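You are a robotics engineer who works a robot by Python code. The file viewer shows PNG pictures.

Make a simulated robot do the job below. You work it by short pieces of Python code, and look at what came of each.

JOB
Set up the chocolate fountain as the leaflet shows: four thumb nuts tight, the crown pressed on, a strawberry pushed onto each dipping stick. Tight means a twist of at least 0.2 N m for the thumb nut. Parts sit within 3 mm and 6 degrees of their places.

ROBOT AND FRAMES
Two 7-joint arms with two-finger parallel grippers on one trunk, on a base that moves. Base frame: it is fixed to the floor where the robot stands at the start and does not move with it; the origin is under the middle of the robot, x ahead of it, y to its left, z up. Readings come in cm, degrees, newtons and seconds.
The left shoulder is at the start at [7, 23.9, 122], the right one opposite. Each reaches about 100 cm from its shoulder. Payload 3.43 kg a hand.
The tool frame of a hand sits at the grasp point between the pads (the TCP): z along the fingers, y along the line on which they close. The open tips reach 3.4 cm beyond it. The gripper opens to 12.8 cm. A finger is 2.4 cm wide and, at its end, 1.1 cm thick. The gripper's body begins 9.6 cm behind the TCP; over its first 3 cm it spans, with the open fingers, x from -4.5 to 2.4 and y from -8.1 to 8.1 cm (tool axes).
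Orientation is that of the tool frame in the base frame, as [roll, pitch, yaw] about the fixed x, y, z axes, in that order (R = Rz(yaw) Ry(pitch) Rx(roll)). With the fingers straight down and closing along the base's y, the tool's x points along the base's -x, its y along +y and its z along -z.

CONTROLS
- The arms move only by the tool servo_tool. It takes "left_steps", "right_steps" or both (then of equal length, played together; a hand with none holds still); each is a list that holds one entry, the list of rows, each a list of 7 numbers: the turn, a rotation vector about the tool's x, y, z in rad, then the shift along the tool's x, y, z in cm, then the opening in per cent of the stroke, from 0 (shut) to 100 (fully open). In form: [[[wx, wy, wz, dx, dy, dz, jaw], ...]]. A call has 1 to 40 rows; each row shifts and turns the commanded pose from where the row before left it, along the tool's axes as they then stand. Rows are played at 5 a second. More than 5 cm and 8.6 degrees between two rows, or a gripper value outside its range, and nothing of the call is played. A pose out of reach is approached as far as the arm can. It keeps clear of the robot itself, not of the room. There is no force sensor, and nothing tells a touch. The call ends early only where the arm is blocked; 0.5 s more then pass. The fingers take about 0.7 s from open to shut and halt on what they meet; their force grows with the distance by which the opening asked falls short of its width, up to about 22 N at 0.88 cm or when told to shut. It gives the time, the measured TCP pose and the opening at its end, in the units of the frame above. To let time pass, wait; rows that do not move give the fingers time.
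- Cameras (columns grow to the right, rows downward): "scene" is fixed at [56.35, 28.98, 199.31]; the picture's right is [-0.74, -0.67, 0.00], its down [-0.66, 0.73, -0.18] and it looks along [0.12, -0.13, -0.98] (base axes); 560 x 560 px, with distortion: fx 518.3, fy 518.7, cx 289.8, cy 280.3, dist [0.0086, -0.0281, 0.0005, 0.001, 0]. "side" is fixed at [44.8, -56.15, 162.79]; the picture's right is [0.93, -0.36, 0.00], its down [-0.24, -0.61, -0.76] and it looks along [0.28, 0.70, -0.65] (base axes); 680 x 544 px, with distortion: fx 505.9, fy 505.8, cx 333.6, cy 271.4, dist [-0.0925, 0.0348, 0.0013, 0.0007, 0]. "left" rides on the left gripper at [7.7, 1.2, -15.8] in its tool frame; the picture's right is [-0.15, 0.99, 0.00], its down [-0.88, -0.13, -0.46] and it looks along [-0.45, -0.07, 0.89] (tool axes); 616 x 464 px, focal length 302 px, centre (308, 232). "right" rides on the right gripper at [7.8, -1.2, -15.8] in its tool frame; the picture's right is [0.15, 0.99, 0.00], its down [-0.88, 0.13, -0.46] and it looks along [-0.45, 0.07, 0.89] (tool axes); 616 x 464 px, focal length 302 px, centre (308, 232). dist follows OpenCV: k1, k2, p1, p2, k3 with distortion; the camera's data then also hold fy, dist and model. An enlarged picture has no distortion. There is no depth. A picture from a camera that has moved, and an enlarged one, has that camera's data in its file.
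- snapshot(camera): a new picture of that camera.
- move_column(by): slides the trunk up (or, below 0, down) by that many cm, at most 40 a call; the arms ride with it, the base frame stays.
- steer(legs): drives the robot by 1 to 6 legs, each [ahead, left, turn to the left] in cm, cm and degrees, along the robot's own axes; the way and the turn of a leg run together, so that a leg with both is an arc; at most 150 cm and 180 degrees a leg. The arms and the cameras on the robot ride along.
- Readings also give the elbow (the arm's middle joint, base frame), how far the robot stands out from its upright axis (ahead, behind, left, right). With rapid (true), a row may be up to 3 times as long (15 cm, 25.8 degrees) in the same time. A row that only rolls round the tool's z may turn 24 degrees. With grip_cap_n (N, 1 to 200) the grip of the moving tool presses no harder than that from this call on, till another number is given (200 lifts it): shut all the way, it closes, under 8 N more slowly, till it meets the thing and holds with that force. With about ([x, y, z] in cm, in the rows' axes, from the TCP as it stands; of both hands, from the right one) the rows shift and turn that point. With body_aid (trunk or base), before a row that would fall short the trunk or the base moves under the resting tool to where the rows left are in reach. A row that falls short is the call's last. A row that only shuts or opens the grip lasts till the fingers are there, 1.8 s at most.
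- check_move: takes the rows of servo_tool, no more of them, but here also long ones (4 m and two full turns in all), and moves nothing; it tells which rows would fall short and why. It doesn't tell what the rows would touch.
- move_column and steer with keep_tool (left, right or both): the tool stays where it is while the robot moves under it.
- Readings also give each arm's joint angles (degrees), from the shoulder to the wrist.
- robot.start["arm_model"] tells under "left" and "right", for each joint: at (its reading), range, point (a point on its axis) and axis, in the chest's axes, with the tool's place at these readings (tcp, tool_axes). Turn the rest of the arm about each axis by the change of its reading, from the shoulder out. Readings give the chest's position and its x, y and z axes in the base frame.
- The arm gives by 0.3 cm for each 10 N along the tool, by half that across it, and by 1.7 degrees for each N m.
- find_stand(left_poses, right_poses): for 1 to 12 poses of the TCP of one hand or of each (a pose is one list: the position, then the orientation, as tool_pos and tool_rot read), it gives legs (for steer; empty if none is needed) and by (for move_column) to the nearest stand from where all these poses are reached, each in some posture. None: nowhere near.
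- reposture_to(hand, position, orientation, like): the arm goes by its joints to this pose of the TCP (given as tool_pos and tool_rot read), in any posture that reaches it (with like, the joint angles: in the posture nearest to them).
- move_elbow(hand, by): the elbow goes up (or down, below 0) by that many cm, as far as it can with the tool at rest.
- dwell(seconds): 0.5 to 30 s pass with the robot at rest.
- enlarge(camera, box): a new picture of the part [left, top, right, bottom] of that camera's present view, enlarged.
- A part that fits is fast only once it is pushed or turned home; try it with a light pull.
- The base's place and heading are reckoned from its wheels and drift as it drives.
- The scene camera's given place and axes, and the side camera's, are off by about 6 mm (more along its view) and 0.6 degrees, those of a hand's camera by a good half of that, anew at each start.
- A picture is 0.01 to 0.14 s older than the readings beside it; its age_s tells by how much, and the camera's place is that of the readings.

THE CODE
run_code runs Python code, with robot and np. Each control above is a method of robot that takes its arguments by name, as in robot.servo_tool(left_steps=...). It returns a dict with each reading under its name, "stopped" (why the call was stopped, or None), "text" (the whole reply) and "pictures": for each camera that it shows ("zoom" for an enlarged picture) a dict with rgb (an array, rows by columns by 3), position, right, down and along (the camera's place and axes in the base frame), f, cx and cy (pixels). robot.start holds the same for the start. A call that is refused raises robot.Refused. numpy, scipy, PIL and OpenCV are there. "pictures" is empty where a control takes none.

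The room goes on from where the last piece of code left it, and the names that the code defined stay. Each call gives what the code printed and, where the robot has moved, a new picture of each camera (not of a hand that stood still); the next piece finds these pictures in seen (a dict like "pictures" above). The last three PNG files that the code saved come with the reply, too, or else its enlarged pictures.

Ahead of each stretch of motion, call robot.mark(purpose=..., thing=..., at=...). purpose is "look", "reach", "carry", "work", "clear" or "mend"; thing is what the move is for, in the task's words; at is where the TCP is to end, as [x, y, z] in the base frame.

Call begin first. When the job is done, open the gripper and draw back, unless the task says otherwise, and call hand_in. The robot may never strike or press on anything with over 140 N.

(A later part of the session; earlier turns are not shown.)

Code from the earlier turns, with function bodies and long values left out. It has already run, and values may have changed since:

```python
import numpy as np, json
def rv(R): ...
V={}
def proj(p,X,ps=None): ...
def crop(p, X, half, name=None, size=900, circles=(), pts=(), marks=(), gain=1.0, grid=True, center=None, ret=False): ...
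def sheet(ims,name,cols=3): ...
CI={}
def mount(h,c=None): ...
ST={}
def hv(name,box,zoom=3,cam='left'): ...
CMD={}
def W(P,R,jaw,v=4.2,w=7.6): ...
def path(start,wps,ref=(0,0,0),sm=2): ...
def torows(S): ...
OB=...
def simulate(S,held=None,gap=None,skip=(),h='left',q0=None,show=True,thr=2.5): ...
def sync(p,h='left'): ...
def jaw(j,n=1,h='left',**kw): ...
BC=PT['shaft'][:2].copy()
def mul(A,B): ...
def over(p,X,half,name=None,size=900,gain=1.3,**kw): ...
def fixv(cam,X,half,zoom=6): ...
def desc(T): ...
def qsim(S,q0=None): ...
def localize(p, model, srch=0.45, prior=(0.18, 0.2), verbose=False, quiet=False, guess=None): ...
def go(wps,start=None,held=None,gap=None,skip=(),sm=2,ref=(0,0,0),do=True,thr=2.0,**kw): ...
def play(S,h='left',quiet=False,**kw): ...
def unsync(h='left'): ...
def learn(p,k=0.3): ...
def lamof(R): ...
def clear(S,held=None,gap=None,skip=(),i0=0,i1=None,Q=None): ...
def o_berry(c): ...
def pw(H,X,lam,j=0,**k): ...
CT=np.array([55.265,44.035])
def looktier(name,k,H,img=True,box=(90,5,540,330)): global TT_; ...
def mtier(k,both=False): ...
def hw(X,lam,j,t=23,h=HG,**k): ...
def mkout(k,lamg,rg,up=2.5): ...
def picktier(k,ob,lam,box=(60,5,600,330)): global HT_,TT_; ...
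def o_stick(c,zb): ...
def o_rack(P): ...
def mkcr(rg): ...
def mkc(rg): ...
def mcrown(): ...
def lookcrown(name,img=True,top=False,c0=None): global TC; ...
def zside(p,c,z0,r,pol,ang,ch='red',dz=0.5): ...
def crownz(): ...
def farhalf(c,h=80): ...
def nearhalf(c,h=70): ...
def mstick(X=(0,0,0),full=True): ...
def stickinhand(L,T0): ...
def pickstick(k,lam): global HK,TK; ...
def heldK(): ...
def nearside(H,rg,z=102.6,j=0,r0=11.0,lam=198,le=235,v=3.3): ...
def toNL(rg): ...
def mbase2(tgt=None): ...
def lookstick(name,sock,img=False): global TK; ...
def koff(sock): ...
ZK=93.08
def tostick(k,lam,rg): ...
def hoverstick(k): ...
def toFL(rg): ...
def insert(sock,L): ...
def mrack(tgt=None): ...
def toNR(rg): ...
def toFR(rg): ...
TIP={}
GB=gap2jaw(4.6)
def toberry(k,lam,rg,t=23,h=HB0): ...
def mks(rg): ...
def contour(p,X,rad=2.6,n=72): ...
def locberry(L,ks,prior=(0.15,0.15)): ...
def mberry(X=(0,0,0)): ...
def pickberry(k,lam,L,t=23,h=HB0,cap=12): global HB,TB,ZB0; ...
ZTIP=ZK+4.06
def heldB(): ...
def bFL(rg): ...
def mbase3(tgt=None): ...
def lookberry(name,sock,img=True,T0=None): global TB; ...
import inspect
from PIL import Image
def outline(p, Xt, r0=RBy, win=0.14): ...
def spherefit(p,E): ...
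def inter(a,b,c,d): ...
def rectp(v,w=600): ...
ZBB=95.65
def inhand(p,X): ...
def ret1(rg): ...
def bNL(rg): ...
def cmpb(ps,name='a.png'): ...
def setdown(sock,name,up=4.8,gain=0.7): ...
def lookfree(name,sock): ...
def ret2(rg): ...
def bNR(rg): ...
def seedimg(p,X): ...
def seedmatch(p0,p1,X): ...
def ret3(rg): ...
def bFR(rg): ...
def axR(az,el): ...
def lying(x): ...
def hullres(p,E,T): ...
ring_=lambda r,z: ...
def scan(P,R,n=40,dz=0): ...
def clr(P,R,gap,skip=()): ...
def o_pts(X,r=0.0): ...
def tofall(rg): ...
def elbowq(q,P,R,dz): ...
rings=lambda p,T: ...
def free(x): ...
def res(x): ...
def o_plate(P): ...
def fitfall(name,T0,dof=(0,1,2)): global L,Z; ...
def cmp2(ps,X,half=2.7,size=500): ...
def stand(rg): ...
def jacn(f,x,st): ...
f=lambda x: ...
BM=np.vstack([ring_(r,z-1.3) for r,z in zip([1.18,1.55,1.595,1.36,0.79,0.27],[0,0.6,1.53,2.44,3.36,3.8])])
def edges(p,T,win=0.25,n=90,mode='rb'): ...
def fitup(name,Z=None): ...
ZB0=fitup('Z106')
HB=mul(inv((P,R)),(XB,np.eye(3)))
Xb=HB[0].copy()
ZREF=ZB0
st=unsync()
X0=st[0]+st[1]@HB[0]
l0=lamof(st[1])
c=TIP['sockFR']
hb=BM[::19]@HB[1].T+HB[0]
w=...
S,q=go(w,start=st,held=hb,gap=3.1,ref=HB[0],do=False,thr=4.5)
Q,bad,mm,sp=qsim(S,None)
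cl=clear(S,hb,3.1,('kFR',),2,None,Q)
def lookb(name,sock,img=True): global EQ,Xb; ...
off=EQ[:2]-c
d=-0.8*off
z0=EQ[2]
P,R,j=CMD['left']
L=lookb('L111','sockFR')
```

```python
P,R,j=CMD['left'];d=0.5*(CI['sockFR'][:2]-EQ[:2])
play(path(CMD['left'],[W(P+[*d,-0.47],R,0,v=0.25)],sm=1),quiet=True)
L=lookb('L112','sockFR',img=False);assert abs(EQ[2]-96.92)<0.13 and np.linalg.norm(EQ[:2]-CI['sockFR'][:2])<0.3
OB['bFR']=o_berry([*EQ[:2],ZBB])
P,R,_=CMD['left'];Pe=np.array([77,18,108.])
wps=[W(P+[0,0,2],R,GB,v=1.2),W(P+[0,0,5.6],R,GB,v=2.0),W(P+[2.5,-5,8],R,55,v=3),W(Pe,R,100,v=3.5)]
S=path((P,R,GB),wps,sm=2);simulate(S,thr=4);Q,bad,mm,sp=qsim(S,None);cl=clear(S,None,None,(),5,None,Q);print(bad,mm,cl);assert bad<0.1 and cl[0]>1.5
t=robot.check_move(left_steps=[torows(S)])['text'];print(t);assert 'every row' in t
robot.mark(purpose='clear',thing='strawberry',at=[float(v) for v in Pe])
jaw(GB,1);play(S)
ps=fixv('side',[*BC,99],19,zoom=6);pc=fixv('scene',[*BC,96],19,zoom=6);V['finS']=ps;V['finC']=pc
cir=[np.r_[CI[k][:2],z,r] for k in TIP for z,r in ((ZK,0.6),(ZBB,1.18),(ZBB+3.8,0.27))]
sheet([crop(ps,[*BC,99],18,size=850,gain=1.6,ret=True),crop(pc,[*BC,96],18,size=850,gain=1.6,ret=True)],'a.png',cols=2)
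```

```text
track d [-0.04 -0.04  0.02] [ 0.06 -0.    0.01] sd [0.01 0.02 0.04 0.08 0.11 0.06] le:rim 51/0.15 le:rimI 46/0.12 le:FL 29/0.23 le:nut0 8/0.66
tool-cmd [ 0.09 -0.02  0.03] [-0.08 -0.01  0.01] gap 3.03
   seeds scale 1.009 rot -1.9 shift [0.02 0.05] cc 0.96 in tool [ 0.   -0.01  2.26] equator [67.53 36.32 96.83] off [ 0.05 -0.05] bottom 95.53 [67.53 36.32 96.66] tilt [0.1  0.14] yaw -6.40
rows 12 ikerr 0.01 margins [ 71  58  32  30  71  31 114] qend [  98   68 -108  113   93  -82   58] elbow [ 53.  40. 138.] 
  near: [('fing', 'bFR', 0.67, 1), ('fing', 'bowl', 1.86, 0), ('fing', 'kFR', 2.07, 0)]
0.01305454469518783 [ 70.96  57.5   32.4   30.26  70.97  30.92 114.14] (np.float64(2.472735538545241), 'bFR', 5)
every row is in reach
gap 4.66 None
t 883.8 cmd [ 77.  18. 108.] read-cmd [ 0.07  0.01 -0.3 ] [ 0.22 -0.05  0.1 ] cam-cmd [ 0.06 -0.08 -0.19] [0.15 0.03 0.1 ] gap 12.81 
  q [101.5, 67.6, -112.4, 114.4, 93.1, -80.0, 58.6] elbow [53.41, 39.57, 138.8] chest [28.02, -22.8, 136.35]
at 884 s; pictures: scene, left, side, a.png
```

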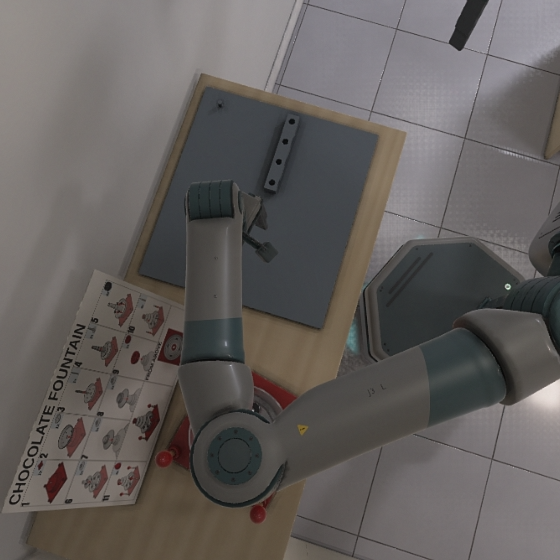

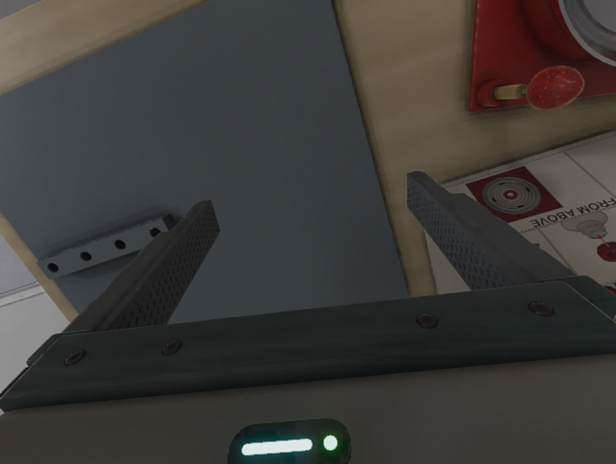

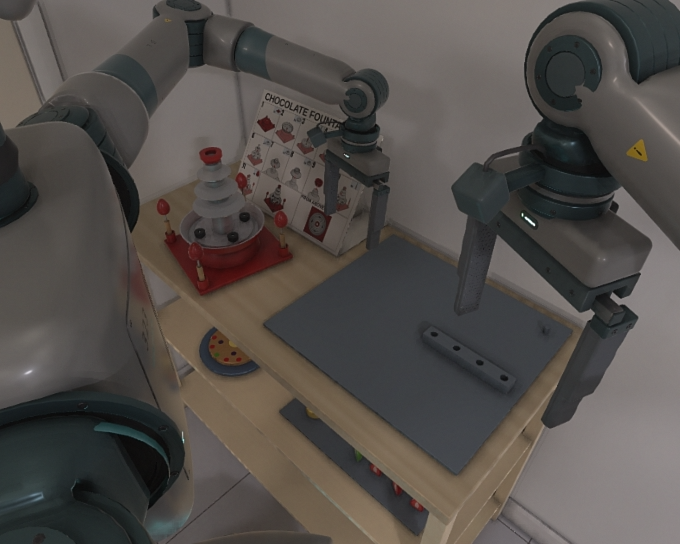

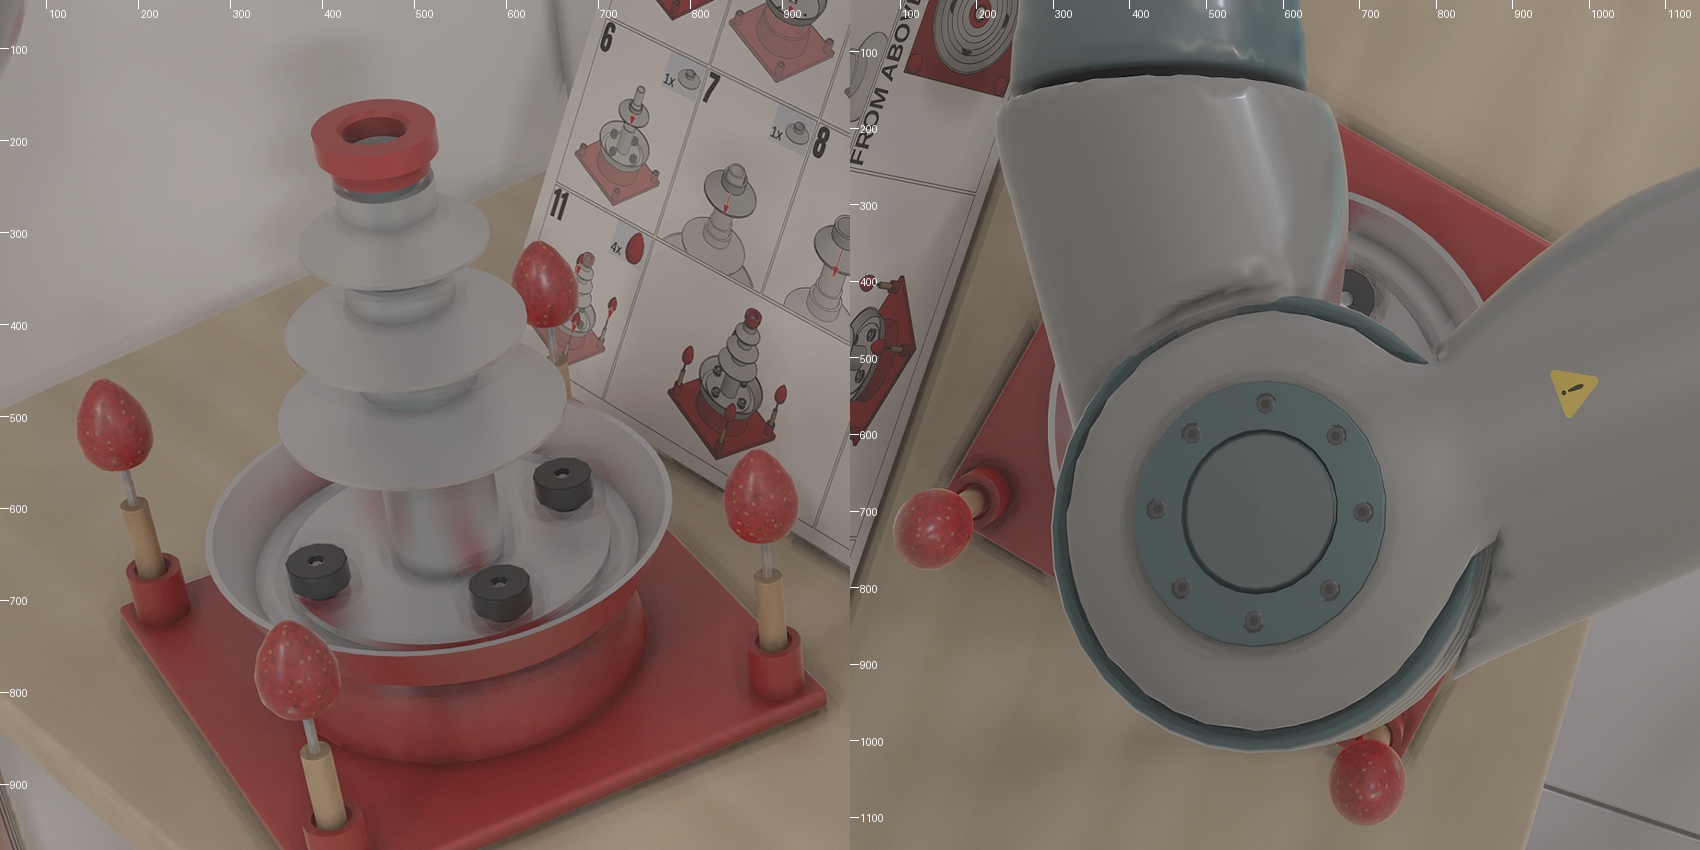

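```python
ims=[]
for k in TIP:
    c_=CI[k][:2];p=fixv('side',[*c_,94.5],6.5)
    ims.append(crop(p,[*c_,94.3],6,size=440,gain=1.7,ret=True,grid=False,circles=[np.r_[c_,ZK,0.6],np.r_[c_,95.63,1.18],np.r_[c_,95.63+3.8,0.27],CI[k]]))
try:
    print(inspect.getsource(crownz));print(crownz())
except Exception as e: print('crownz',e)
p=fixv('side',[*CT,106],9)
ims.append(crop(p,[*CT,107],7.5,size=440,gain=1.5,ret=True,grid=False,circles=[np.r_[CT,112.82,2.4]]))
s0=robot.start['pictures']['side']['rgb'];s1=robot.snapshot(camera='side')['pictures']['side']['rgb']
for a in (s0,s1): ims.append(Image.fromarray(a[60:500,120:560]))
ims.append(Image.fromarray(np.clip(np.abs(s0.astype(int)-s1)[60:500,120:560]*3,0,255).astype(np.uint8)))
sheet(ims,'a.png',cols=4)
```

```text
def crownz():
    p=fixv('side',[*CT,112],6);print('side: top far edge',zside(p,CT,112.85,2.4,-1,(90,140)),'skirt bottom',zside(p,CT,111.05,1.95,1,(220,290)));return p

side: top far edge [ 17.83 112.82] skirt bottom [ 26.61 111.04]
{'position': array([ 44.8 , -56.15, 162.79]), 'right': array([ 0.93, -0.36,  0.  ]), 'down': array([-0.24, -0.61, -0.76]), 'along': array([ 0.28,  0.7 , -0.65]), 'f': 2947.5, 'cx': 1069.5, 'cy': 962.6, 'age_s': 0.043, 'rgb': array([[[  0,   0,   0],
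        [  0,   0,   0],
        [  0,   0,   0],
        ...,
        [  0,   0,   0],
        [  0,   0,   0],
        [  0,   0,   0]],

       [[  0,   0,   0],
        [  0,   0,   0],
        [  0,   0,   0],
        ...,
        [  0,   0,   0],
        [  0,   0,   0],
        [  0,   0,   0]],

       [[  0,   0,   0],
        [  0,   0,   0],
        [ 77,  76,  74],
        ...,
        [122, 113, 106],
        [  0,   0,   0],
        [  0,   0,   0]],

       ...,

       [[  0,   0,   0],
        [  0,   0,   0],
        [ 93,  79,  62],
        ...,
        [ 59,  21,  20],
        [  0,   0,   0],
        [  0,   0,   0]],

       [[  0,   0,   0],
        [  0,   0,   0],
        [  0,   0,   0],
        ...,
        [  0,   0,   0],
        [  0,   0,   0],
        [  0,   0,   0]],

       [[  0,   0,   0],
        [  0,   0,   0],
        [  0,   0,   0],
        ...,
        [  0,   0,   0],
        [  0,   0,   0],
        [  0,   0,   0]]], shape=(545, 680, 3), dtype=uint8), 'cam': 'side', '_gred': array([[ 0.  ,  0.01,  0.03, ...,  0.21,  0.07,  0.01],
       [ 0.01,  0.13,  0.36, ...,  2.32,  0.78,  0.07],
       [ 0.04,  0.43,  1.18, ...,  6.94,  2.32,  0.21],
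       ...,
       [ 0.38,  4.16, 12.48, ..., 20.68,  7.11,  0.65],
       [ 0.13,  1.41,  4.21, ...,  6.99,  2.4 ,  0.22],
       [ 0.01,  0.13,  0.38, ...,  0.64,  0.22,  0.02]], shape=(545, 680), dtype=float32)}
at 884 s; pictures: a.png
```

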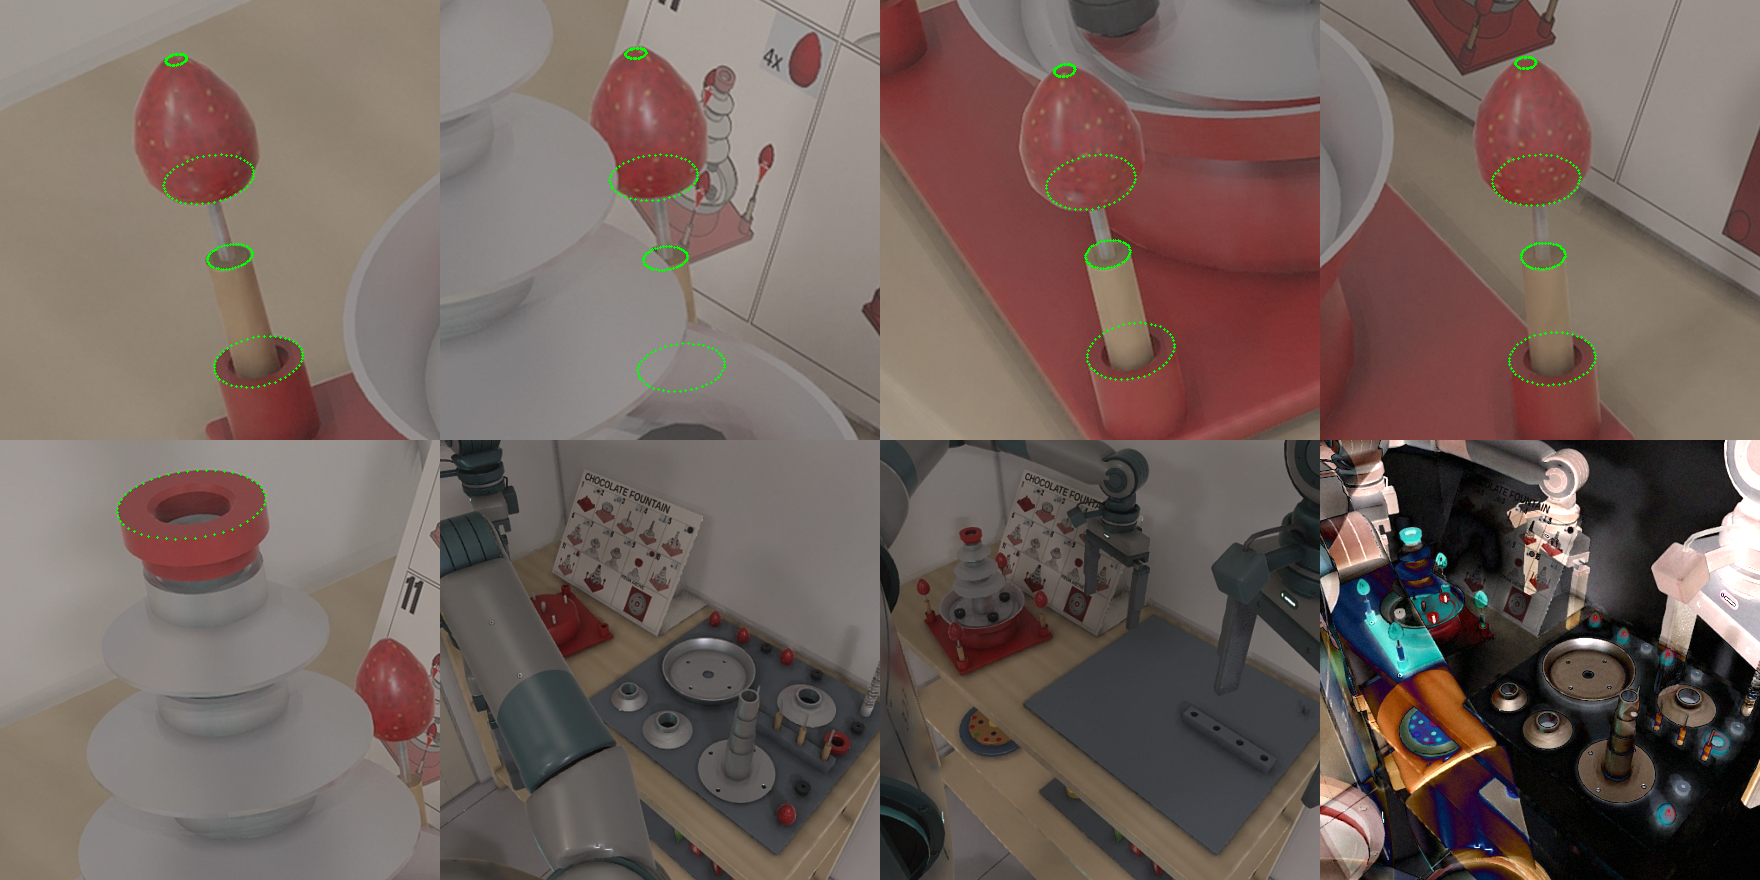

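Request:
hand_in()

```text
Handed in.
```

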